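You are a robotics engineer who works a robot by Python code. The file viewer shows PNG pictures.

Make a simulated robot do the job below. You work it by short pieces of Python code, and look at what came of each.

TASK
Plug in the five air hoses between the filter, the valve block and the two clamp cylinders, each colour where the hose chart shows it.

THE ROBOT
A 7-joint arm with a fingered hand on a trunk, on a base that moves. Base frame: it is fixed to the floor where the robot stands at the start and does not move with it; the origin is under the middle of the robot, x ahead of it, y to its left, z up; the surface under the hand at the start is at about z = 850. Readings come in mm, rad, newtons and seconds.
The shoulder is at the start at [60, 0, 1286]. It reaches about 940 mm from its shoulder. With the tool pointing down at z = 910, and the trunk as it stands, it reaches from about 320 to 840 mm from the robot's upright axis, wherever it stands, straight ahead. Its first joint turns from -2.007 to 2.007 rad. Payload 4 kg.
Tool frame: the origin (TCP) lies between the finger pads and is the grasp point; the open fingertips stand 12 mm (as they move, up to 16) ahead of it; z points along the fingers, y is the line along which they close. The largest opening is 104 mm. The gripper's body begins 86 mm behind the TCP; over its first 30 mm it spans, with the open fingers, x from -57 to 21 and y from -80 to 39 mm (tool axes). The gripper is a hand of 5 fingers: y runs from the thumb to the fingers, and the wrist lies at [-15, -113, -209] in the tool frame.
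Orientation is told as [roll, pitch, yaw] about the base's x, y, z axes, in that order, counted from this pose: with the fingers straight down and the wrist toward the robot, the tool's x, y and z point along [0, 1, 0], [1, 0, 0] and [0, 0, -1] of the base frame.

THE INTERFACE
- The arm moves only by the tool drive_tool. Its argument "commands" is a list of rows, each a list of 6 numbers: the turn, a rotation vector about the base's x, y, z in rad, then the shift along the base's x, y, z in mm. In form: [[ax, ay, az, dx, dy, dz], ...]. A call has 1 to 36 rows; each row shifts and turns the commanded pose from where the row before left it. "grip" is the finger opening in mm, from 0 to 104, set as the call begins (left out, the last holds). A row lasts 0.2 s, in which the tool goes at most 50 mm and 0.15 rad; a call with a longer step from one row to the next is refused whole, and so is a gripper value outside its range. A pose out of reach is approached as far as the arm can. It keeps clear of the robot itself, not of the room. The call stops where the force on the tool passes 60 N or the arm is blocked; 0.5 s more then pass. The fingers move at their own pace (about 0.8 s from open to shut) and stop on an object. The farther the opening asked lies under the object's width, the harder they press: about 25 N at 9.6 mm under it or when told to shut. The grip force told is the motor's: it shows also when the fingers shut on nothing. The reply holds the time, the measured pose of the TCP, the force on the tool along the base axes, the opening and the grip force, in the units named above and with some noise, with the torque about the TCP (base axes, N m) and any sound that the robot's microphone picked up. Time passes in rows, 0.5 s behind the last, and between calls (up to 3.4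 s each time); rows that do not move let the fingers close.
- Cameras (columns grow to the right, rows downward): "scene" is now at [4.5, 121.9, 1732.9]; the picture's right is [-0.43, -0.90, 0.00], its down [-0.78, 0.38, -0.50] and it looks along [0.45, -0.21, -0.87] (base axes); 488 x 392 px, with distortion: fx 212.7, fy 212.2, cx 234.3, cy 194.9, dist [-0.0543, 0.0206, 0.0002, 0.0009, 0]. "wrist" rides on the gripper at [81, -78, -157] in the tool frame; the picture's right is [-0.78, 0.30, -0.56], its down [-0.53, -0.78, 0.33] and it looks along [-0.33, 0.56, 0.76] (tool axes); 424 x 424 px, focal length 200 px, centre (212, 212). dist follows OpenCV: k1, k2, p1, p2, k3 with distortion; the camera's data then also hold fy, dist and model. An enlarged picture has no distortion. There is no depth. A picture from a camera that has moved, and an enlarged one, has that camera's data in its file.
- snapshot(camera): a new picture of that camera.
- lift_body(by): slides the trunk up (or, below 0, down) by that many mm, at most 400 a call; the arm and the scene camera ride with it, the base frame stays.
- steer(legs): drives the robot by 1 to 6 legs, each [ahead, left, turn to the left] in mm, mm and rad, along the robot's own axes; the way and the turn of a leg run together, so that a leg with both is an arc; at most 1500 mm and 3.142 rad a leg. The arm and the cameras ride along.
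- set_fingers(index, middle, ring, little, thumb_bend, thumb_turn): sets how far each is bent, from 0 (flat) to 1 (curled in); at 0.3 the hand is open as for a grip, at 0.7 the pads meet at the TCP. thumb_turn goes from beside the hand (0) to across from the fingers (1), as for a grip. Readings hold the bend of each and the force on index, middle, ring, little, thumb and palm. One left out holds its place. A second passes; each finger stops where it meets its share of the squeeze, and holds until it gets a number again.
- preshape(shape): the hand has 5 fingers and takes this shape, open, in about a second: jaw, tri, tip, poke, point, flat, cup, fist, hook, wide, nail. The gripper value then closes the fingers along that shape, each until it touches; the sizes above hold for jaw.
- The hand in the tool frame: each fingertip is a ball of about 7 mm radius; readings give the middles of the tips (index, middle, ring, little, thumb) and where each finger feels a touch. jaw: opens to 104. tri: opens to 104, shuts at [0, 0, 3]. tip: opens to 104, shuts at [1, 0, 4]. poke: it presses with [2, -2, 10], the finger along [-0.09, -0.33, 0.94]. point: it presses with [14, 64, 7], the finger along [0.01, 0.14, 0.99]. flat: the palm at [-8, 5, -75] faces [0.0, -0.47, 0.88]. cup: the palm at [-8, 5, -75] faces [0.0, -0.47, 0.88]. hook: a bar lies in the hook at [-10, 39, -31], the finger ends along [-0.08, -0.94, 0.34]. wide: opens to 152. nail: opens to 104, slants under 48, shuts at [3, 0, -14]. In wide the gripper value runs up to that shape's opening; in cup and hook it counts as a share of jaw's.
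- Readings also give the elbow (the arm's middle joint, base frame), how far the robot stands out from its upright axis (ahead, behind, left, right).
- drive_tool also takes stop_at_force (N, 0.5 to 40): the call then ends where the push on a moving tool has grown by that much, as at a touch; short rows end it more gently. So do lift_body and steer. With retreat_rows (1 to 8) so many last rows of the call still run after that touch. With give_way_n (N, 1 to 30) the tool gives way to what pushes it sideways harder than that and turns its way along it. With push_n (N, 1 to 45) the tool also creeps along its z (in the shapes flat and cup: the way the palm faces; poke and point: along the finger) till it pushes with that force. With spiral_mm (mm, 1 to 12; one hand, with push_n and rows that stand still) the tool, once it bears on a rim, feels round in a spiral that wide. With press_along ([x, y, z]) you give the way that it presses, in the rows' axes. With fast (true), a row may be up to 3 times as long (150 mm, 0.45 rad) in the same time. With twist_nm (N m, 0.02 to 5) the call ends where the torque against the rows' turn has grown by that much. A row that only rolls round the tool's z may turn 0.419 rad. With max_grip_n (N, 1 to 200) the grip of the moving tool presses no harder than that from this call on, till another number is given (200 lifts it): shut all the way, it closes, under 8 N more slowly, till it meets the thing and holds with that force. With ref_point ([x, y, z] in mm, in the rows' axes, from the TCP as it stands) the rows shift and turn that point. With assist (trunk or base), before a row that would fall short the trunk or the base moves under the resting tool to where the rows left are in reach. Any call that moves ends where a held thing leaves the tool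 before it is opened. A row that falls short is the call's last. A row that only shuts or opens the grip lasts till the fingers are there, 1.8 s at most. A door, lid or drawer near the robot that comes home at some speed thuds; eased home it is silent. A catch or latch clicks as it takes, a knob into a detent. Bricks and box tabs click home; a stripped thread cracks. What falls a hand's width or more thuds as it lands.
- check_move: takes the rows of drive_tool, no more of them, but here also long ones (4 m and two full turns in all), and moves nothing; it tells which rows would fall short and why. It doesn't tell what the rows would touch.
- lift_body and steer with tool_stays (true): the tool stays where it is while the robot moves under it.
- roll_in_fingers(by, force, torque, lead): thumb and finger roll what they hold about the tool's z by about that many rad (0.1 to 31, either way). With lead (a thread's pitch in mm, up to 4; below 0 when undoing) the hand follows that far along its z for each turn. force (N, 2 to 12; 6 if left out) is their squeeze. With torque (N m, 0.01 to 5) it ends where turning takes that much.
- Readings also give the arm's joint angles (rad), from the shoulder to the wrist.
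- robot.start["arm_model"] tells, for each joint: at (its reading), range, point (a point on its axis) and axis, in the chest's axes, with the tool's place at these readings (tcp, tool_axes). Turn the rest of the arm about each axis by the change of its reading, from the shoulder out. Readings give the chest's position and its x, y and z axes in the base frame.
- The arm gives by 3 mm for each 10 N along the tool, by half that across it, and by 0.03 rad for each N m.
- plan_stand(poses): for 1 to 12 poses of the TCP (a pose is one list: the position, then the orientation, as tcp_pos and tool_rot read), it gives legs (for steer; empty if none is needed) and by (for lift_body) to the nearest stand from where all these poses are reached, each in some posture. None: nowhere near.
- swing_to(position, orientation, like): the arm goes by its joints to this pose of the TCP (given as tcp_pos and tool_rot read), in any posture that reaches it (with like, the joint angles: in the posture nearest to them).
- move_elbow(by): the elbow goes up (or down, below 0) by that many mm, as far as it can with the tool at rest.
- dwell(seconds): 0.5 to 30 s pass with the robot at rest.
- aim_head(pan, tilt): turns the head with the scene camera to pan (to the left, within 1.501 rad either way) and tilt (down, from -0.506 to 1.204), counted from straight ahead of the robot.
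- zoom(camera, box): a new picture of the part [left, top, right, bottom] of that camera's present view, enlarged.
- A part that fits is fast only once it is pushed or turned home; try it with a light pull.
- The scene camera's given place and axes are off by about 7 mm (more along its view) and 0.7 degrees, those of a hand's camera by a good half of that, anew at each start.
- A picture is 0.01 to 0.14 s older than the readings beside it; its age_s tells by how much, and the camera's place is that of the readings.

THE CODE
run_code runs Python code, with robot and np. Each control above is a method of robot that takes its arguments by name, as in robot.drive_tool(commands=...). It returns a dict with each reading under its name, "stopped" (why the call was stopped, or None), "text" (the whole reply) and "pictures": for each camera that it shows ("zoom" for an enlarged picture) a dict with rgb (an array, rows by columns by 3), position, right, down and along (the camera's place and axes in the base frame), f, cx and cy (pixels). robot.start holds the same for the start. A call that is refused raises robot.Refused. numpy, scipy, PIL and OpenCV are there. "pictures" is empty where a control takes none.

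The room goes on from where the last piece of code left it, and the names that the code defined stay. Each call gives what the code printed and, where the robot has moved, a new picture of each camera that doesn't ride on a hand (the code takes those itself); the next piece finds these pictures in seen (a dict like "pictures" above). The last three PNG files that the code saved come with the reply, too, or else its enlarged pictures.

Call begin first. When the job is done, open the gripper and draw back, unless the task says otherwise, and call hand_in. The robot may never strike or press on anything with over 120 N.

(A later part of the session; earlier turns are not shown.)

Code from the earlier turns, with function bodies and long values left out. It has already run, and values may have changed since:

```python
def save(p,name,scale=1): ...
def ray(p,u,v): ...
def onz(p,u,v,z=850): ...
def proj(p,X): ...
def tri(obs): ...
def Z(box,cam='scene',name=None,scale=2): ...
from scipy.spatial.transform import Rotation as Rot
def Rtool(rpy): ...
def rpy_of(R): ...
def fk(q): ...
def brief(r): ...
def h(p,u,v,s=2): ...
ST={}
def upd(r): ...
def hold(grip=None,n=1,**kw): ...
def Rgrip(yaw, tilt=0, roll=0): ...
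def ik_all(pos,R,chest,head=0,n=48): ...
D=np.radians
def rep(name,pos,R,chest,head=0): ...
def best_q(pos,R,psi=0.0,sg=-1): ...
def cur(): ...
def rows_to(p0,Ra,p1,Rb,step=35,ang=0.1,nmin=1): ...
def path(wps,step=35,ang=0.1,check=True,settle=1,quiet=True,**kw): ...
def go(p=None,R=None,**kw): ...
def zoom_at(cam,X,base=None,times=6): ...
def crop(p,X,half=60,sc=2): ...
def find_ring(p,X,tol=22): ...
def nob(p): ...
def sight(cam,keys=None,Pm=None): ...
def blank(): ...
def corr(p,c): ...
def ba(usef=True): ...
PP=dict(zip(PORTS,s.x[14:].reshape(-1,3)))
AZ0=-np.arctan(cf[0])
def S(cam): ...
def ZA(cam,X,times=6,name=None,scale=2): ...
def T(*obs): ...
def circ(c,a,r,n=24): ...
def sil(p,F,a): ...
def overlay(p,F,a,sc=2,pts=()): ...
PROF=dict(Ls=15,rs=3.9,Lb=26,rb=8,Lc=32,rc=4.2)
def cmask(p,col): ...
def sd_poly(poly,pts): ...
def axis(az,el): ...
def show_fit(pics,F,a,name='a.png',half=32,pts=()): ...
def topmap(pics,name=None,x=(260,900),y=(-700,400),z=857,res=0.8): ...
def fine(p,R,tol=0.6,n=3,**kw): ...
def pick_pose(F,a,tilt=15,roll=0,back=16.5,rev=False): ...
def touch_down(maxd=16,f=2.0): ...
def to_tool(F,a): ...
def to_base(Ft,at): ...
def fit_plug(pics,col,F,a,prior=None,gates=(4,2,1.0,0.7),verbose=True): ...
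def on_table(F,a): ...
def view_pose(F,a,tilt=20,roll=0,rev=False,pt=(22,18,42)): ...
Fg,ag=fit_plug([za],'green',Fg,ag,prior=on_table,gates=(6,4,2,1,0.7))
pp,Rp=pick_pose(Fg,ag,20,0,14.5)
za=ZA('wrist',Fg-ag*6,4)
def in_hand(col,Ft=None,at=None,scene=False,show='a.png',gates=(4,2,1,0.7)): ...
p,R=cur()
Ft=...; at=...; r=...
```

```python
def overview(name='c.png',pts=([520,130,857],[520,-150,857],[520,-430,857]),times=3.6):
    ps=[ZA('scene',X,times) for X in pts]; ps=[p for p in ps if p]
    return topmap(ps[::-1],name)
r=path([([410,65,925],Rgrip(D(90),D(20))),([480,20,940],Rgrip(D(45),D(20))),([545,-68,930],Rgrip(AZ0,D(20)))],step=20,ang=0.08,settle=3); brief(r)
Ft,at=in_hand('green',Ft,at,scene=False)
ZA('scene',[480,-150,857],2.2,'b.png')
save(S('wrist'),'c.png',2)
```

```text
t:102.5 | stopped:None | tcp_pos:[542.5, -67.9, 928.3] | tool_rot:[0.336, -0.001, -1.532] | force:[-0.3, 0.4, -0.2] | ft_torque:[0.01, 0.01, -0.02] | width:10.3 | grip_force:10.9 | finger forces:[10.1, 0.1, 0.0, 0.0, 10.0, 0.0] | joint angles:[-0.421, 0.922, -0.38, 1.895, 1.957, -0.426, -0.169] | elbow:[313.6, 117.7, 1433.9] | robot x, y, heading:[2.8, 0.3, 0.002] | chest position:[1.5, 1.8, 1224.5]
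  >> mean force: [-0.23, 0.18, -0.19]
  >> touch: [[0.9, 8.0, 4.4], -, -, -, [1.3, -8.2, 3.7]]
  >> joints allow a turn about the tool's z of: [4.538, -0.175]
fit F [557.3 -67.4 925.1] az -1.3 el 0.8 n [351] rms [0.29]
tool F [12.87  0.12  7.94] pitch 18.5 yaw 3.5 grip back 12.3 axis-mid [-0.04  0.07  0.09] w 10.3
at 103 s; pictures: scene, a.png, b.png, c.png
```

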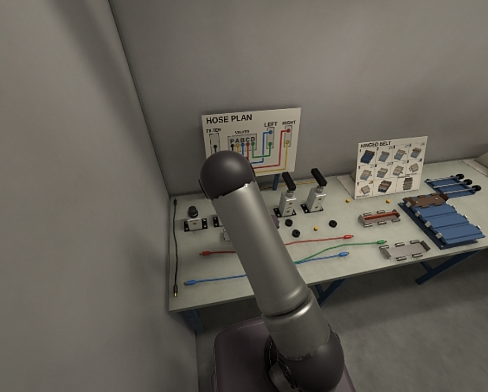

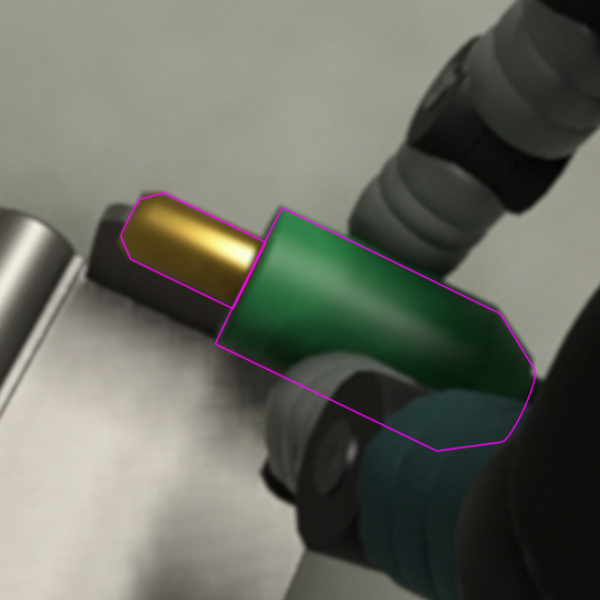

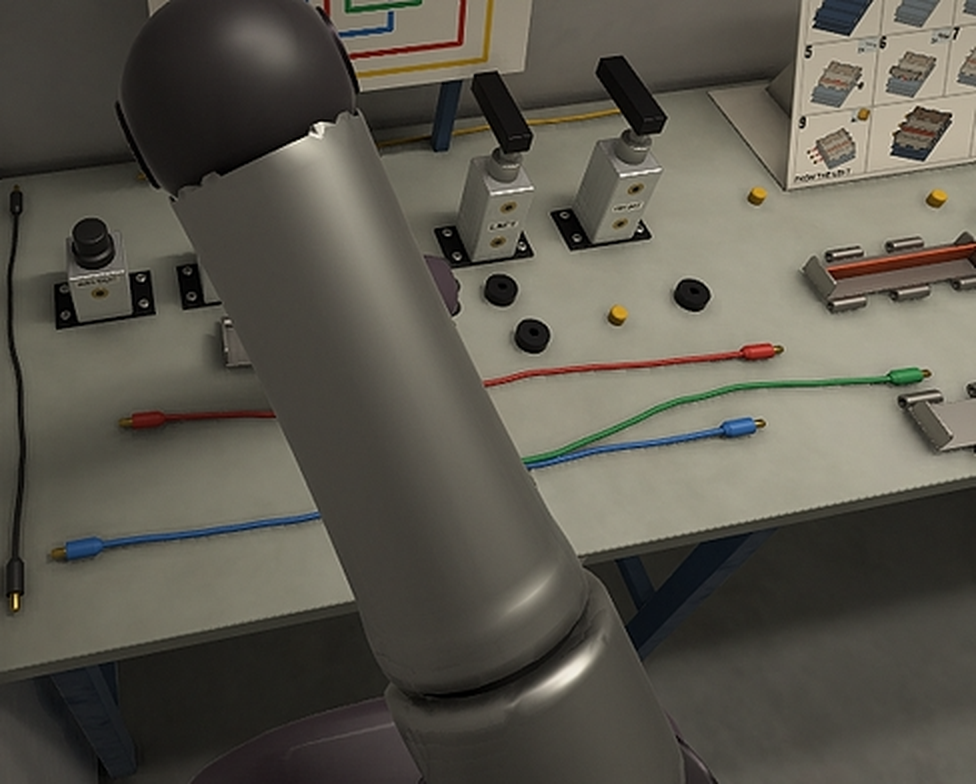

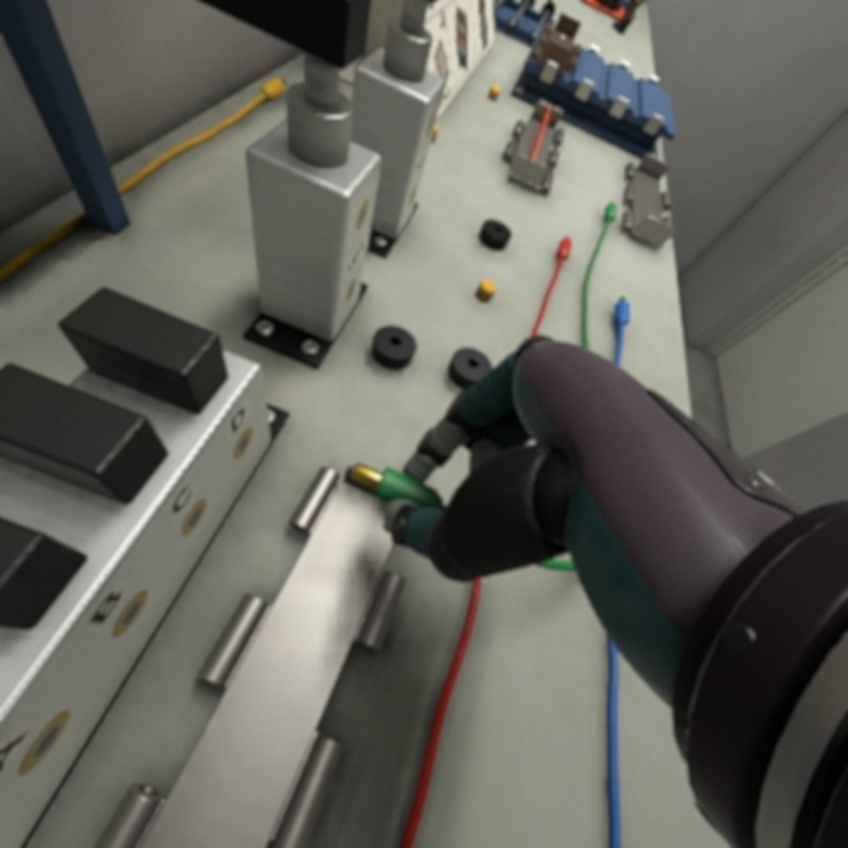

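```python
print([k for k in r.keys()], r.get('touch'))
NRM=axis(AZ0,0)
def contacts(n=4):
    cs=[]
    for i in range(n):
        r=hold(n=1); t=r.get('touch')
        try: cs.append([t[0],t[4]]); np.array(cs,float)
        except Exception: cs=cs[:-1]
    return np.array(cs,float).mean(0) if cs else None
def in_hand(col,Ft,at,scene=False,show='a.png',gates=(4,2,1,0.7),pts=()):
    c2=contacts(3); ft=np.array(ST['fingertips']); mid=c2.mean(0) if c2 is not None else (ft[0]+ft[4])/2+[0,0,0.5]
    p,R=cur(); F,a=to_base(Ft,at)
    pics=[ZA('wrist',F-a*6,4)]
    if scene:
        z=ZA('scene',F-a*6,6)
        if z: pics.append(z)
    def pr(F,a):
        f=R.T@(F-p); b=R.T@a; c=f+b*((mid-f)@b); e=c-mid
        return [e[1]/0.25,e[0]/0.8,e[2]/0.8,b[1]/0.06]
    F,a=fit_plug(pics,col,F,a,prior=pr,gates=gates,verbose=True)
    Ft,at=to_tool(F,a); c=Ft+at*((mid-Ft)@at)
    print('tool F',Ft,'tip',Ft+14*at,'pitch %.1f yaw %.1f'%(np.degrees(np.arctan2(at[2],at[0])),np.degrees(np.arcsin(at[1]))),'grip back %.1f'%((Ft-mid)@at),'axis-mid',c-mid,'contacts',None if c2 is None else c2.round(1).tolist())
    if show: show_fit(pics,F,a,show,pts=pts)
    return Ft,at
def ins_pose(port,Ft,at,gap,roll=0,off=(0,0)):
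    tilt=np.arctan2(at[2],at[0]); R=Rgrip(AZ0,tilt,D(roll)); a=R@at
    v=np.cross(a,NRM); R=Rot.from_rotvec(v).as_matrix()@R
    tipw=PP[port]-NRM*gap+np.cross([0,0,1],NRM)*off[0]+np.array([0,0,off[1]])
    return tipw-R@(Ft+14*at),R
def tip_err(port,Ft,at):
    F,a=to_base(Ft,at); d=F+14*a-PP[port]; return np.array([d@NRM,d@np.cross([0,0,1],NRM),d[2]])
p,R=ins_pose('D',Ft,at,15); go(p,R,step=15)
Ft,at=in_hand('green',Ft,at)
p,R=ins_pose('D',Ft,at,4); fine(p,R,step=8); print(tip_err('D',Ft,at))
Ft,at=in_hand('green',Ft,at,pts=[PP['D']]); print(tip_err('D',Ft,at))
ZA('scene',PP['D'],4,'b.png')
```

```text
['stopped', 'text', 't', 'tcp_pos', 'tool_rot', 'force', 'mean force', 'ft_torque', 'width', 'grip_force', 'shape', 'bend', 'finger forces', 'fingertips', 'touch', 'joint angles', 'elbow', "joints allow a turn about the tool's z of", 'trunk travel left (down, up)', 'robot x, y, heading', 'stands out', 'chest position', 'chest axes', 'head pan, tilt', 'pictures'] [[0.9, 8.0, 4.4], None, None, None, [1.3, -8.2, 3.7]]
fit F [605.6 -68.7 900.9] az 5.6 el -2.1 n [305] rms [0.36]
tool F [14.67 -0.11 10.28] tip [27.76 -0.15 15.24] pitch 20.7 yaw -0.2 grip back 15.0 axis-mid [-0.28 -0.17  0.75] contacts [[0.8, 7.8, 4.4], [1.0, -7.6, 4.1]]
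[-5.85 -0.48 -1.24]
fit F [611.  -70.1 901.2] az -0.9 el 3.3 n [351] rms [0.32]
tool F [14.54  0.68  8.26] tip [27.88  1.37 12.44] pitch 17.4 yaw 2.8 grip back 14.3 axis-mid [-0.01  0.03  0.01] contacts [[1.0, 7.8, 3.8], [0.8, -7.9, 4.1]]
[-6.74 -2.01  1.51]
at 108 s; pictures: scene, a.png, b.png
```

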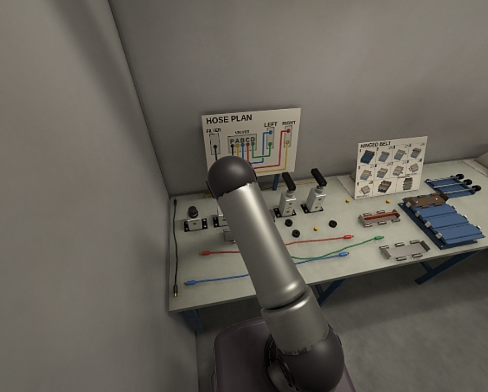

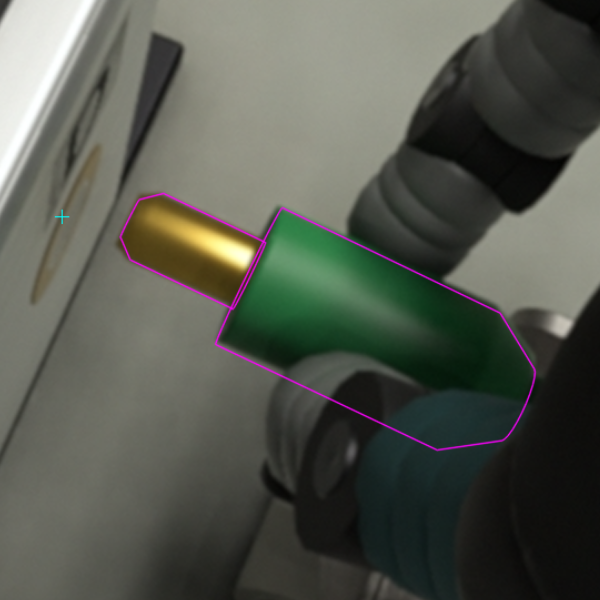

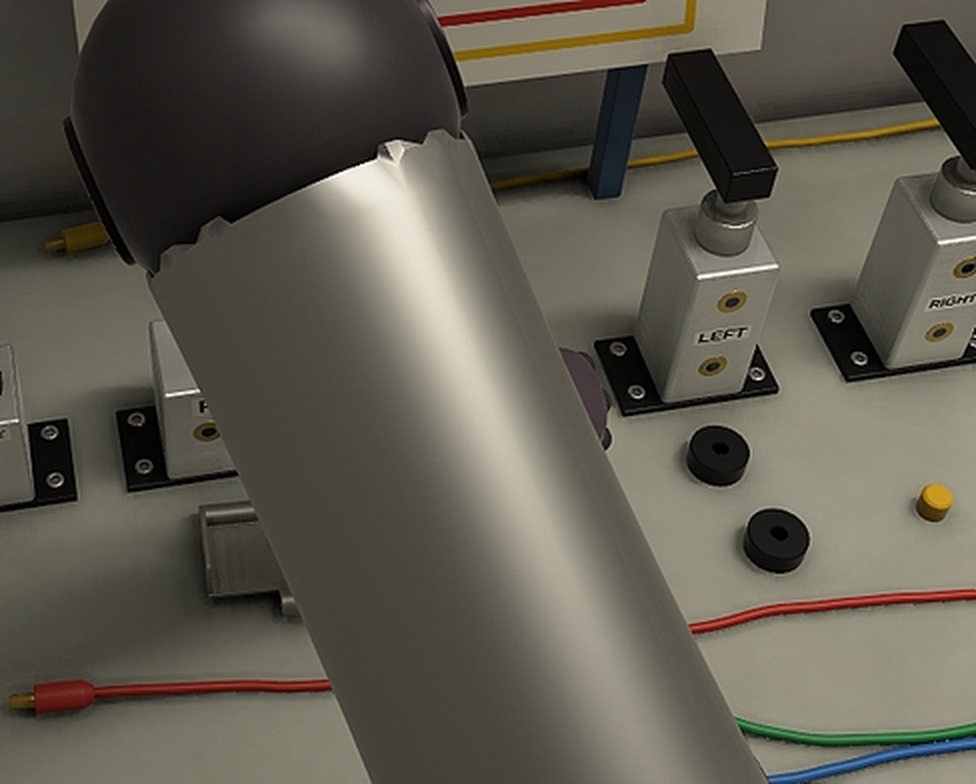

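```python
sn=robot.snapshot(camera='wrist'); print(sn.keys(), sn['text'][:300])
for i in range(5):
    r=hold(n=1); w=robot.snapshot(camera='wrist')['pictures']['wrist']; p,R=cur()
    print(r['tcp_pos'],r['tool_rot'],R.T@(w['position']-p),np.round(R.T@w['along'],4).tolist())
for d in ([0,0,1],[0,0,1],[0,0,-1],[0,0,-1],[0,1,0],[0,1,0],[0,-1,0],[0,-1,0],[-1,0,0],[-1,0,0],[1,0,0],[1,0,0]):
    p=cur()[0]; r=upd(robot.drive_tool(commands=[[0,0,0]+d,[0]*6,[0]*6])); print(d,cur()[0]-p,r['tcp_pos'],r['tool_rot'])
blank()
```

```text
dict_keys(['stopped', 'text', 'taken', 'pictures']) taken
[594.5, -70.0, 903.8] [0.362, 0.004, -1.537] [  82.7   -77.03 -158.26] [-0.3353, 0.5562, 0.7603]
[594.5, -70.0, 903.8] [0.362, 0.004, -1.537] [  82.7   -77.03 -158.26] [-0.3353, 0.5562, 0.7603]
[594.5, -69.9, 903.8] [0.362, 0.004, -1.537] [  82.7   -76.93 -158.26] [-0.3353, 0.5562, 0.7603]
[594.5, -70.0, 903.8] [0.362, 0.004, -1.537] [  82.7   -77.03 -158.26] [-0.3353, 0.5562, 0.7603]
[594.5, -70.0, 903.8] [0.362, 0.004, -1.537] [  82.7   -77.03 -158.26] [-0.3353, 0.5562, 0.7603]
[0, 0, 1] [-0.1  0.1  0.3] [594.4, -69.9, 904.1] [0.362, 0.004, -1.537]
[0, 0, 1] [ 0.7 -1.7  3.3] [595.1, -71.6, 907.4] [0.362, 0.004, -1.537]
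[0, 0, -1] [0.1 0.  0.1] [595.2, -71.6, 907.5] [0.362, 0.004, -1.537]
[0, 0, -1] [-1.5  0.9 -2.4] [593.7, -70.7, 905.1] [0.362, 0.002, -1.537]
[0, 1, 0] [ 1.4  0.1 -0.6] [595.1, -70.6, 904.5] [0.362, 0.004, -1.537]
[0, 1, 0] [-1.1  0.8  0.7] [594.0, -69.8, 905.2] [0.362, 0.004, -1.537]
[0, -1, 0] [-0.1 -0.1  0. ] [593.9, -69.9, 905.2] [0.362, 0.004, -1.537]
[0, -1, 0] [ 1.4  0.2 -1.7] [595.3, -69.7, 903.5] [0.362, 0.002, -1.537]
[-1, 0, 0] [-1.5 -2.6  0.4] [593.8, -72.3, 903.9] [0.362, 0.004, -1.537]
[-1, 0, 0] [-0.9  1.7 -0.3] [592.9, -70.6, 903.6] [0.362, 0.004, -1.537]
[1, 0, 0] [0.1 0.1 0. ] [593.0, -70.5, 903.6] [0.362, 0.004, -1.537]
[1, 0, 0] [ 2.7 -0.8 -0.1] [595.7, -71.3, 903.5] [0.362, 0.004, -1.537]
at 118 s; pictures: scene, a.png
```

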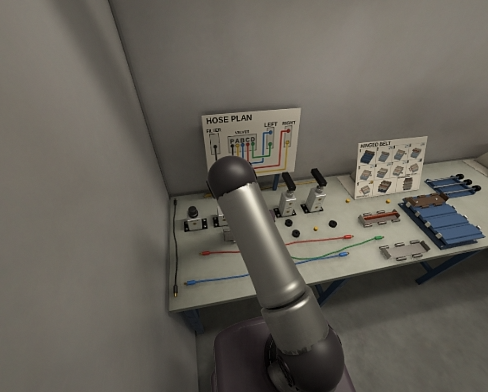

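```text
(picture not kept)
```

```python
PAIRS=[]
def camM(w):
    M=np.array([w['right'],w['down'],w['along']],float).T; U,_,Vt=np.linalg.svd(M); return U@Vt
def pair():
    w=robot.snapshot(camera='wrist')['pictures']['wrist']; p,R=cur(); PAIRS.append((R.T@(w['position']-p),R.T@camM(w))); return w
for d in ([0,0,1],[0,0,1],[0,0,1],[0,0,-1],[0,0,-1],[0,0,-1],[0,1,0],[0,1,0],[0,1,0],[0,-1,0],[0,-1,0],[0,-1,0],[-1,0,0],[-1,0,0],[-1,0,0],[1,0,0],[1,0,0]):
    r=upd(robot.drive_tool(commands=[[0,0,0]+d,[0]*6,[0]*6])); w=pair()
    pc_=w['position']-camM(w)@PAIRS[0][1].T@np.array([81,-78,-157.])
    print(d,r['tcp_pos'],pc_,PAIRS[-1][0],w['age_s'])
blank()
```

```text
[0, 0, 1] [593.8, -72.3, 907.2] [594.27 -71.03 906.28] [  81.15  -79.25 -155.95] 0.048
[0, 0, 1] [593.4, -71.1, 906.1] [594.85 -69.59 907.33] [  82.66  -79.63 -157.63] 0.048
[0, 0, 1] [594.4, -70.8, 908.0] [595.07 -71.15 907.8 ] [  81.7   -77.84 -156.39] 0.032
[0, 0, -1] [595.2, -68.8, 906.1] [595.54 -69.91 906.32] [  81.38  -76.95 -157.05] 0.032
[0, 0, -1] [595.2, -70.3, 905.0] [593.48 -70.08 906.26] [  80.    -78.42 -158.64] 0.049
[0, 0, -1] [594.5, -70.1, 903.8] [594.3  -70.27 904.53] [  81.33  -77.67 -157.71] 0.049
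[0, 1, 0] [594.9, -68.7, 903.1] [594.96 -69.96 904.47] [  81.33  -76.78 -158.35] 0.049
[0, 1, 0] [594.9, -66.8, 904.2] [593.3  -68.43 905.31] [  80.09  -76.42 -158.5 ] 0.049
[0, 1, 0] [595.4, -67.1, 903.5] [594.47 -65.93 905.18] [  80.7   -79.01 -159.01] 0.05
[0, -1, 0] [595.4, -66.8, 904.7] [594.88 -67.9  906.03] [  81.12  -76.98 -158.33] 0.05
[0, -1, 0] [595.4, -71.3, 903.6] [594.13 -69.59 904.75] [  80.6   -79.6  -158.41] 0.05
[0, -1, 0] [595.6, -70.1, 904.5] [595.57 -71.54 904.85] [  81.16  -76.47 -157.35] 0.05
[-1, 0, 0] [594.2, -71.0, 905.1] [594.87 -71.31 905.9 ] [  82.18  -77.64 -157.39] 0.051
[-1, 0, 0] [593.1, -70.3, 904.5] [592.24 -70.64 904.55] [  80.39  -77.24 -157.48] 0.051
[-1, 0, 0] [591.5, -71.4, 905.9] [590.81 -69.92 905.01] [  80.41  -79.47 -156.23] 0.051
[1, 0, 0] [592.5, -71.1, 904.8] [591.47 -71.65 905.71] [  80.46  -77.3  -158.25] 0.051
[1, 0, 0] [594.1, -72.0, 906.0] [594.74 -70.69 904.65] [  81.11  -79.24 -155.54] 0.035
at 130 s; pictures: scene, a.png
```

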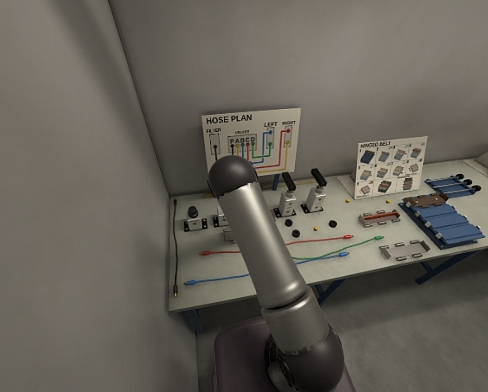

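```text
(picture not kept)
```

```python
MP=np.mean([x[0] for x in PAIRS],0); U,_,Vt=np.linalg.svd(np.mean([x[1] for x in PAIRS],0)); MR=U@Vt; print(MP,MR)
def cur():
    w=robot.snapshot(camera='wrist')['pictures']['wrist']; R=camM(w)@MR.T
    return np.array(w['position'])-R@MP,R
def aim(port,Ft,at,gap,roll=0,off=(0,0),tol=0.7,n=8):
    p,R=ins_pose(port,Ft,at,gap,roll,off); go(p,R,step=8,settle=2)
    for i in range(n):
        e=tip_err(port,Ft,at)-[-gap,off[0],off[1]]
        if np.hypot(e[1],e[2])<tol and abs(e[0])<1.6: break
        d=-(NRM*e[0]+np.cross([0,0,1],NRM)*e[1]+np.array([0,0,e[2]]))*0.6
        upd(robot.drive_tool(commands=[[0,0,0]+[float(x) for x in d],[0]*6]))
    print('aimed',i,tip_err(port,Ft,at))
def push(dist,f,step=1.0,**kw):
    n=int(min(36,np.ceil(abs(dist)/step))); d=NRM*dist/n
    r=upd(robot.drive_tool(commands=[[0,0,0]+[float(x) for x in d]]*n,**(dict(stop_at_force=f) if f else {}),**kw))
    print('push',dist,'stop' if r['stopped'] else 'free',r['force'],r['ft_torque'],'w',r['width'],r['grip_force'],r.get('touch'),[l for l in r['text'].split('\n') if 'sound' in l or 'click' in l or 'left the' in l or 'heard' in l])
    return r
for i in range(2): Ft,at=in_hand('green',Ft,at,pts=[PP['D']])
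aim('D',Ft,at,2.5)
r=push(10,3); print(tip_err('D',Ft,at))
Ft2,at2=in_hand('green',Ft,at,pts=[PP['D']],show='b.png')
```

```text
[  81.05  -77.99 -157.54] [[-0.78 -0.53 -0.34]
 [ 0.29 -0.78  0.56]
 [-0.56  0.33  0.76]]
fit F [609.7 -70.2 900. ] az 0.8 el 0.3 n [343] rms [0.31]
tool F [12.3   0.    8.96] tip [25.41  0.27 13.85] pitch 20.5 yaw 1.1 grip back 12.2 axis-mid [-0.23 -0.09  0.62] contacts [[1.1, 7.9, 4.1], [1.1, -8.2, 4.1]]
fit F [609.7 -70.2 899.9] az 0.7 el 0.4 n [332] rms [0.31]
tool F [12.28 -0.06  9.06] tip [25.39  0.25 13.94] pitch 20.4 yaw 1.3 grip back 12.1 axis-mid [-0.19 -0.07  0.51] contacts [[1.3, 8.0, 4.3], [0.9, -8.5, 4.3]]
aimed 3 [-1.06  0.02 -0.23]
push 10 stop [0.1, -0.9, -1.7] [0.0, 0.05, -0.03] w 9.8 15.0 [[4.5, 6.9, 5.1], None, None, None, [1.8, -7.8, 3.9]] []
[-0.36 -2.06 -0.78]
fit F [618.1 -67.6 899.6] az 4.7 el 2.5 n [307] rms [0.38]
tool F [13.13 -0.83  8.93] tip [26.44 -1.13 13.29] pitch 18.1 yaw -1.2 grip back 12.2 axis-mid [-0.39 -0.21  1.17] contacts [[2.0, 7.3, 3.8], [1.8, -8.0, 4.1]]
at 137 s; pictures: scene, a.png, b.png
```

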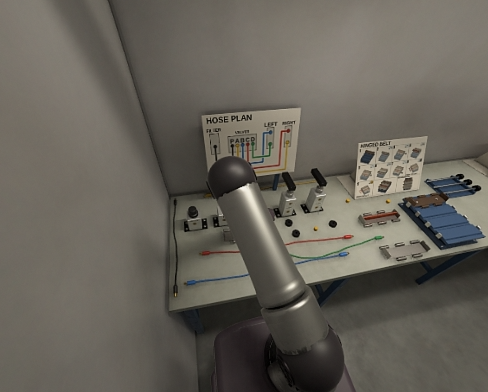

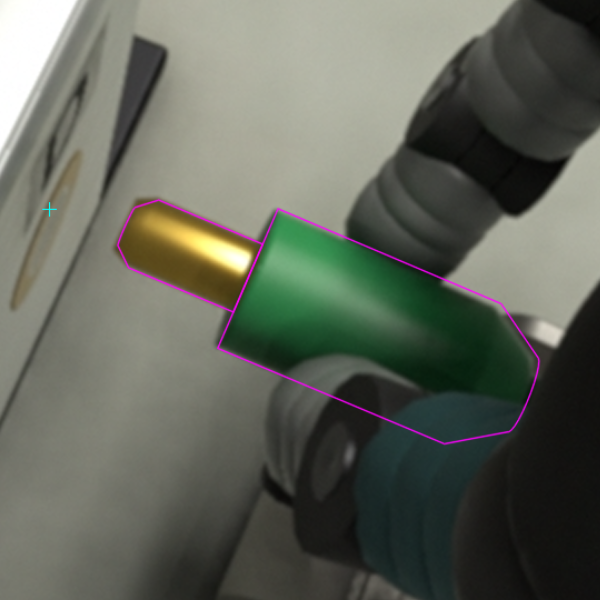

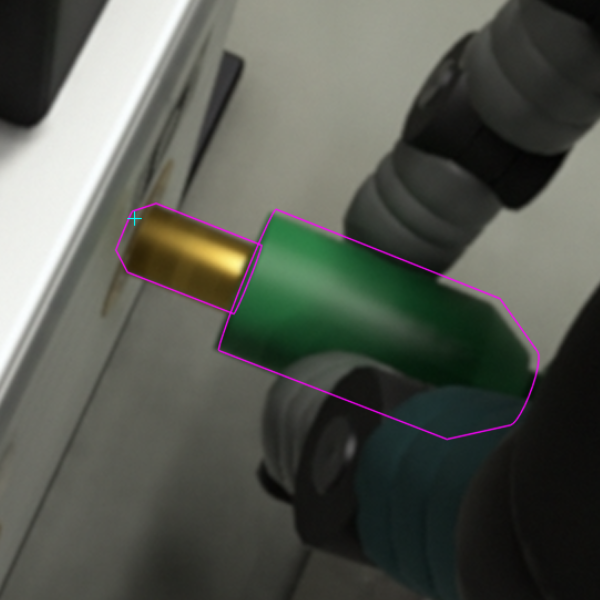

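```python
r=push(8,8); print(tip_err('D',Ft,at)); print(r['text'][-400:])
Ft2,at2=in_hand('green',Ft2,at2,pts=[PP['D']],show='a.png')
```

```text
push 8 free [-7.2, -0.9, 1.6] [-0.03, -0.01, 0.03] w 8.9 24.9 [[-0.1, 7.9, 4.8], None, None, None, [0.2, -7.2, 3.4]] []
[ 4.44 -0.93 -0.04]
.049, -0.319, 1.663, 2.018, -0.456, -0.29]
elbow: [347.3, 100.7, 1400.5]
joints allow a turn about the tool's z of: [4.538, -0.175]
trunk travel left (down, up): [-805.0, 185.0]
robot x, y, heading: [2.7, 0.3, 0.002]
stands out: [619.0, 276.0, 276.0, 276.0]
chest position: [1.8, 1.0, 1224.5]
chest axes: [[1.0, 0.0, -0.0009], [0.0, 1.0, -0.001], [0.0009, 0.001, 1.0]]
head pan, tilt: [-0.148, 0.801]
fit F [621.4 -69.4 897.9] az 3.9 el -0.8 n [319] rms [0.39]
tool F [10.58 -0.29 11.07] tip [23.62 -0.31 16.14] pitch 21.2 yaw -0.1 grip back 12.0 axis-mid [-0.81 -0.42  2.09] contacts [[0.1, 8.1, 5.3], [0.3, -7.8, 3.9]]
at 140 s; pictures: scene, a.png
```

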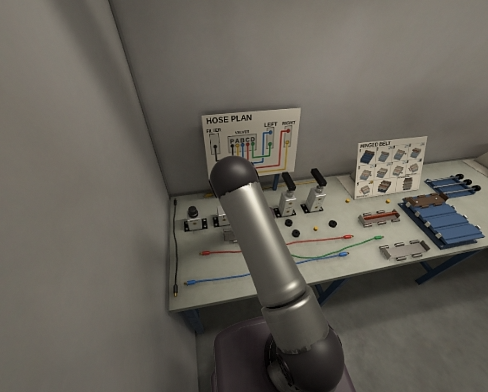

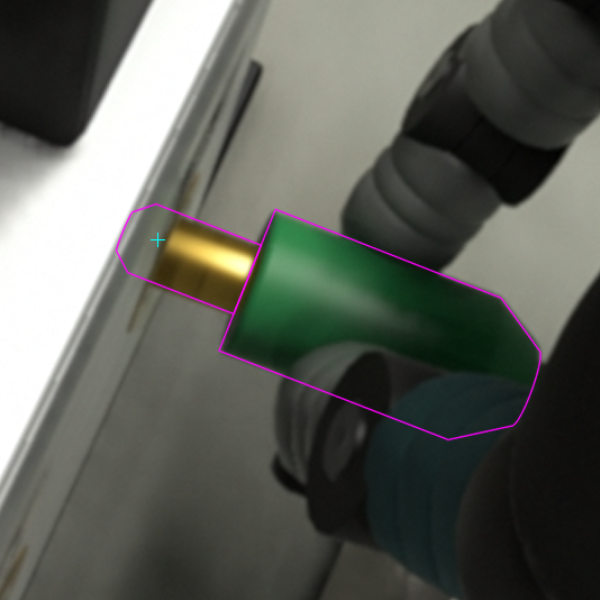

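```python
r=push(8,12); print(tip_err('D',Ft,at)); brief(r)
Ft2,at2=in_hand('green',Ft2,at2,pts=[PP['D']],show='a.png')
```

```text
push 8 free [-15.7, 1.8, 2.8] [0.03, 0.08, -0.02] w 8.9 24.9 [[0.5, 6.6, 5.3], None, None, None, [-1.3, -7.8, 4.0]] []
[9.33 0.47 0.69]
t:141.6 | stopped:None | tcp_pos:[610.2, -68.7, 905.4] | tool_rot:[0.353, 0.0, -1.507] | force:[-15.7, 1.8, 2.8] | ft_torque:[0.03, 0.08, -0.02] | width:8.9 | grip_force:24.9 | finger forces:[19.8, 0.1, 0.0, 0.1, 25.2, 0.0] | joint angles:[-0.307, 1.052, -0.3, 1.642, 2.032, -0.476, -0.319] | elbow:[347.5, 93.3, 1399.1] | robot x, y, heading:[2.7, 0.3, 0.002] | chest position:[1.2, 2.4, 1225.5]
  >> touch: [[0.5, 6.6, 5.3], -, -, -, [-1.3, -7.8, 4.0]]
  >> joints allow a turn about the tool's z of: [4.538, -0.175]
fit F [625.4 -67.  899.3] az 3.9 el -1.2 n [276] rms [0.33]
tool F [10.17 -0.95 10.28] tip [23.19 -1.01 15.43] pitch 21.5 yaw -0.2 grip back 12.1 axis-mid [-0.46 -0.21  1.17] contacts [[-0.4, 6.8, 5.4], [-0.9, -8.2, 3.9]]
at 143 s; pictures: scene, a.png
```

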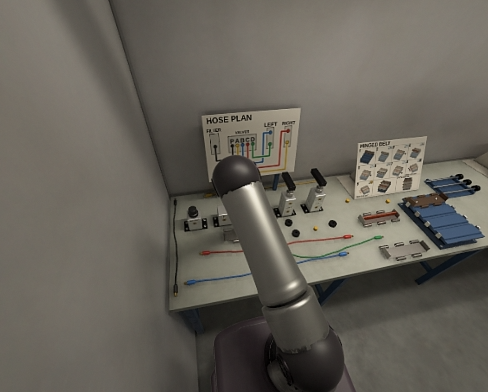

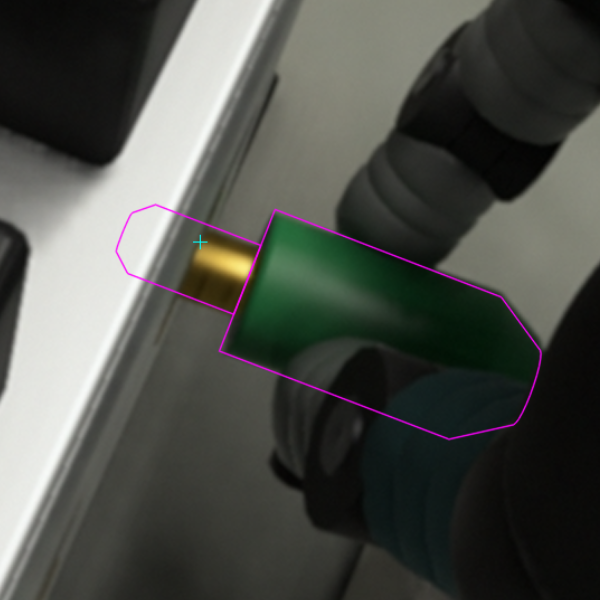

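```python
r=push(8,12); print(tip_err('D',Ft,at)); brief(r)
Ft2,at2=in_hand('green',Ft2,at2,pts=[PP['D']],show='a.png')
```

```text
push 8 free [-21.0, 1.4, 7.1] [0.06, 0.09, -0.16] w 8.6 25.1 [[0.2, 6.7, 4.7], None, None, None, [-6.4, -6.8, 2.0]] []
[14.68 -0.77  0.95]
t:144.4 | stopped:None | tcp_pos:[616.4, -69.7, 908.7] | tool_rot:[0.352, -0.004, -1.515] | force:[-21.0, 1.4, 7.1] | ft_torque:[0.06, 0.09, -0.16] | width:8.6 | grip_force:25.1 | finger forces:[21.0, 0.0, 0.0, 0.0, 26.3, 0.1] | joint angles:[-0.29, 1.058, -0.279, 1.611, 2.049, -0.504, -0.347] | elbow:[352.8, 85.9, 1395.7] | robot x, y, heading:[2.7, 0.3, 0.002] | chest position:[-2.9, 2.3, 1225.5]
  >> touch: [[0.2, 6.7, 4.7], -, -, -, [-6.4, -6.8, 2.0]]
  >> joints allow a turn about the tool's z of: [4.538, -0.175]
fit F [629.7 -68.7 899.8] az 4.4 el -2.3 n [121] rms [0.53]
tool F [ 8.84 -0.42  9.76] tip [21.78 -0.72 15.1 ] pitch 22.5 yaw -1.2 grip back 13.8 axis-mid [-0.2  -0.17  0.49] contacts [[-0.3, 6.8, 5.2], [-7.1, -6.7, 2.8]]
at 145 s; pictures: scene, a.png
```

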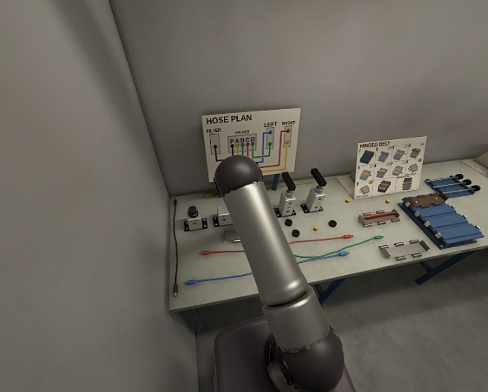

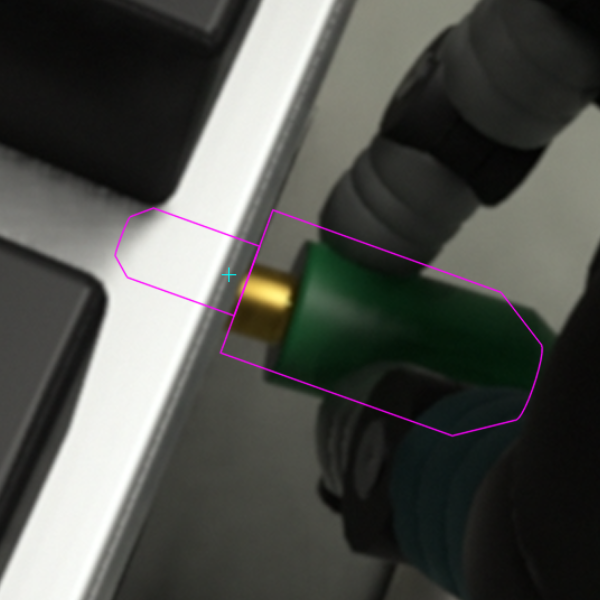

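```python
for i in range(3):
    r=push(-5,None); print(tip_err('D',Ft,at),r['fingertips'][0],r['fingertips'][4])
    if r['force'][0]>-3: break
ZA('wrist',PP['D']-NRM*10,4,'a.png')
```

```text
push -5 free [-13.0, 1.2, 6.7] [0.03, 0.03, -0.16] w 8.5 24.9 [[-0.3, 7.0, 5.0], None, None, None, [-7.0, -6.4, 4.7]] []
[13.75 -1.23  1.2 ] [1.1, 10.3, 2.9] [-7.4, -11.8, 2.0]
push -5 free [-5.7, 0.3, 5.8] [-0.02, 0.0, -0.09] w 8.5 25.2 [[0.9, 6.5, 5.1], None, None, None, [-6.2, -6.9, 3.7]] []
[12.26 -0.88  3.04] [1.1, 10.3, 2.9] [-5.2, -12.1, 2.3]
push -5 free [5.4, 1.5, 4.0] [-0.02, -0.05, -0.05] w 8.5 25.1 [[0.1, 5.3, 3.8], None, None, None, [-5.3, -8.4, 3.1]] []
[11.7   0.23  1.81] [1.1, 10.3, 2.9] [-5.0, -11.9, 2.1]
at 149 s; pictures: scene, a.png
```

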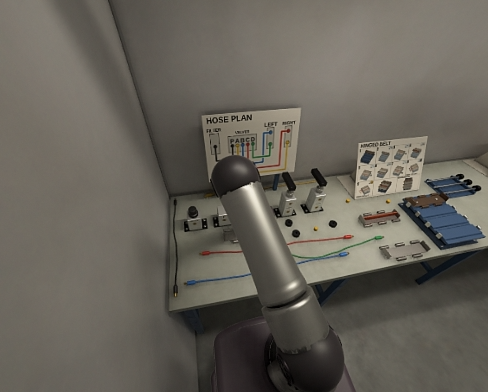

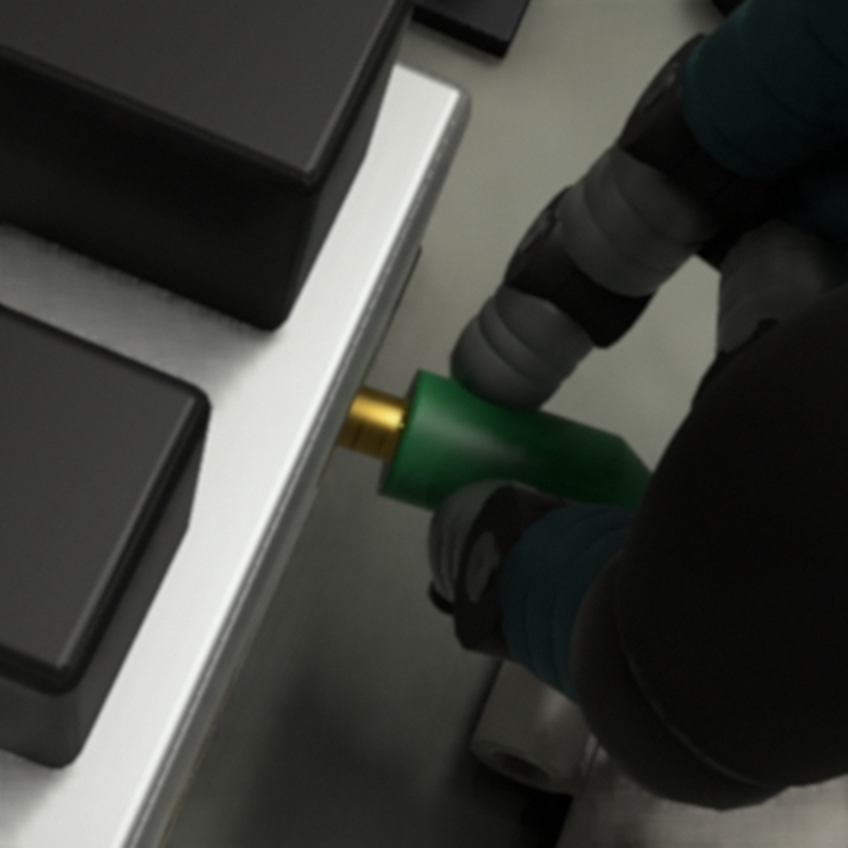

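```python
LAT=np.cross([0,0,1],NRM); UP=np.array([0,0,1.])
def mforce(n=3):
    r=hold(n=n); return np.array(r['mean force'])
def shift(d,rv=(0,0,0),n=1,still=2,**kw):
    row=[float(x)/n for x in list(rv)+list(d)]
    return upd(robot.drive_tool(commands=[row]*n+[[0]*6]*still,**kw))
def relax(fa=0,tol=1.2,n=6,k=0.33):
    f=mforce()
    for i in range(n):
        e=f-np.array([0,0,-0.2])+NRM*fa
        if np.linalg.norm(e)<tol: break
        r=shift(np.clip(e*k,-3,3),still=3); f=np.array(r['mean force'])
    print('relaxed',f,ST['ft_torque']); return f
relax()
r=hold(22,4); brief(r)
Fd=PP['D']-NRM*7
z=ZA('wrist',Fd-NRM*6,4)
def in_hole(port):
    def pr(F,a):
        d=F-PP[port]; c=d-a*((d@NRM)/(a@NRM)); return [c@LAT/0.6,c[2]/0.6]
    return pr
F,a=fit_plug([z],'green',Fd,NRM,prior=in_hole('D')); print('gap',(PP['D']-F)@NRM); show_fit([z],F,a,pts=[PP['D']])
```

```text
relaxed [0.52 0.06 0.51] [0.01, 0.0, -0.14]
t:155.0 | stopped:None | tcp_pos:[615.4, -69.4, 906.8] | tool_rot:[0.358, -0.004, -1.508] | force:[0.5, -0.1, 0.4] | ft_torque:[-0.01, 0.01, -0.02] | width:21.3 | grip_force:0.0 | finger forces:[0.0, 0.0, 0.1, 0.0, 0.1, 0.0] | joint angles:[-0.305, 1.045, -0.297, 1.642, 2.019, -0.48, -0.309] | elbow:[349.6, 89.0, 1400.2] | robot x, y, heading:[2.8, 0.3, 0.002] | chest position:[1.9, 1.0, 1225.1]
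  >> mean force: [0.01, -0.25, 0.19]
  >> joints allow a turn about the tool's z of: [4.538, -0.175]
fit F [621.  -70.9 895.1] az 16.7 el 24.7 n [341] rms [0.28]
gap 10.792904400683627
at 155 s; pictures: scene, a.png
```

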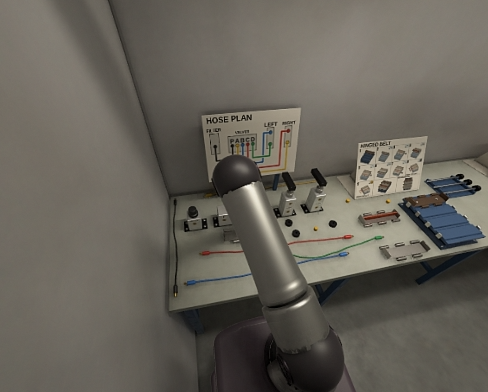

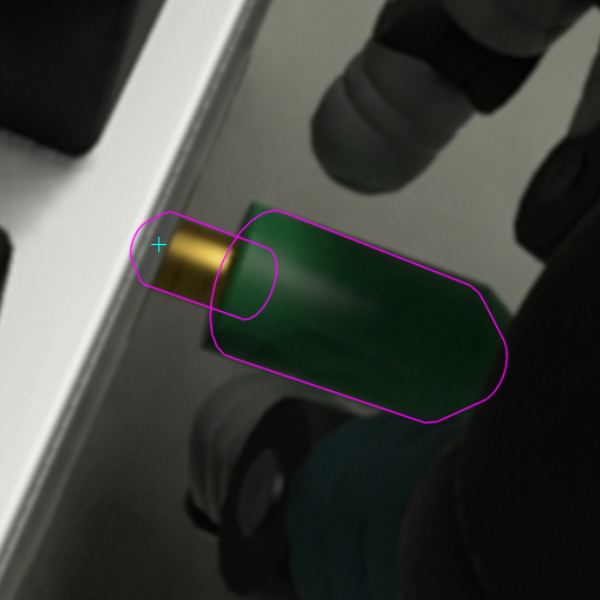

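```python
p,R=cur(); go(p+[-5,0,45],R,step=10)
go([575,-85,960],Rgrip(D(10),D(25),D(-10)),settle=3); z1=ZA('wrist',Fd-NRM*6,4)
go([560,-110,980],Rgrip(D(60),D(0),D(15)),settle=3); z2=ZA('wrist',Fd-NRM*6,5)
z3=ZA('scene',Fd,6,'b.png')
def in_hole(port,s=0.05):
    def pr(F,a):
        d=F-PP[port]; c=d-a*((d@NRM)/(a@NRM)); return [c@LAT/0.6,c[2]/0.6,a@LAT/s,a[2]/s]
    return pr
F,a=fit_plug([z1,z2],'green',Fd,NRM,prior=in_hole('D')); print('gap',(PP['D']-F)@NRM); show_fit([z1,z2],F,a,pts=[PP['D']])
```

```text
fit F [625.2 -69.1 899. ] az 7.3 el 5.6 n [261, 369] rms [0.42, 0.37]
gap 6.4846307509319985
at 161 s; pictures: scene, b.png, a.png
```

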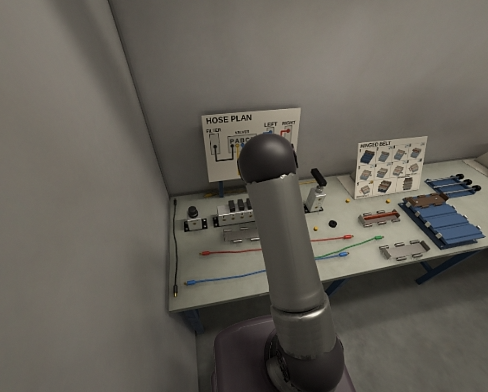

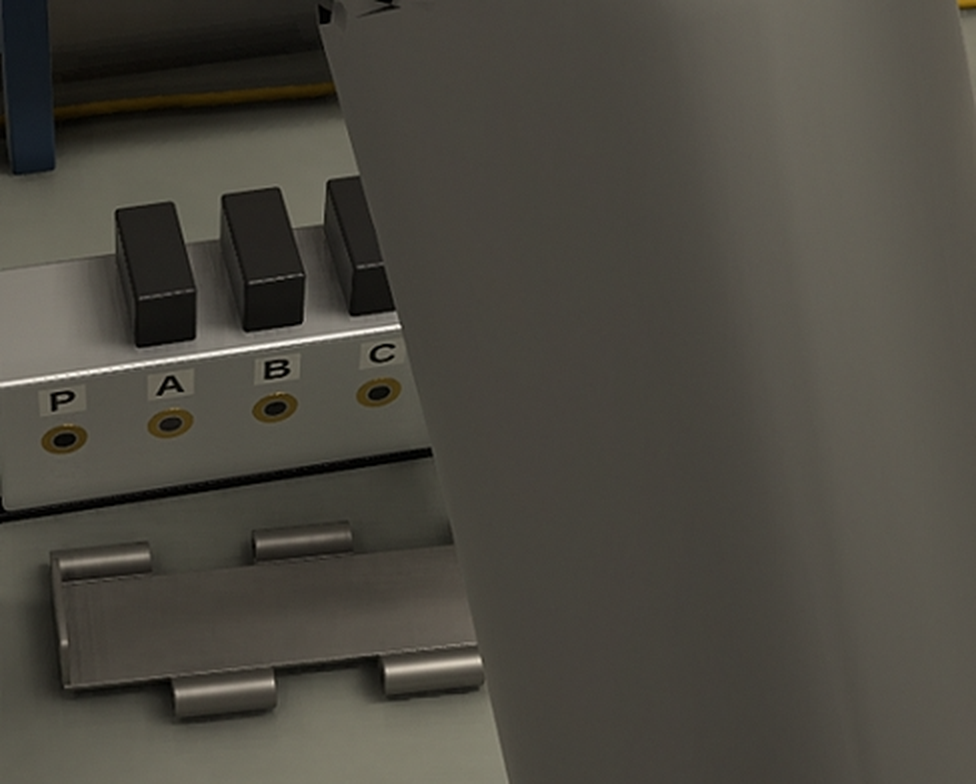

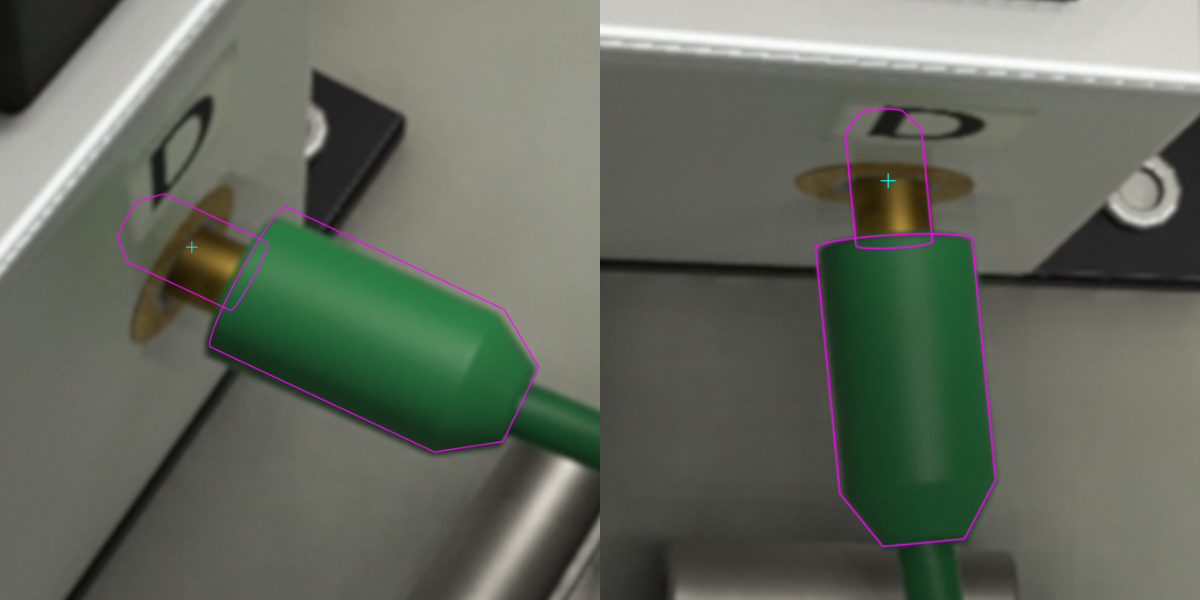

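```python
CM=np.array([1,0,3.5])
def regrip(F,a,tilt=40,back=17,roll=0,opening=28,above=35):
    R=Rgrip(AZ0,D(tilt),D(roll)); G=F-a*back; p=G-R@CM
    go(p-R[:,2]*above+[0,0,8],R,grip=opening); go(p-R[:,2]*10,R,step=10); fine(p,R,tol=1.0,step=5)
    r=hold(0,5,max_grip_n=200); print('gripped',r['mean force'],r['ft_torque'],r['width'],r['grip_force'],r.get('touch'))
regrip(F,a)
save(S('wrist'),'b.png',2)
ZA('wrist',Fd-NRM*10,4,'a.png')
```

```text
gripped [0.22, 0.75, 0.09] [0.01, 0.04, 0.01] 10.9 11.0 [[2.4, 4.9, 3.0], None, None, None, [1.7, -11.2, 2.3]]
at 171 s; pictures: scene, b.png, a.png
```

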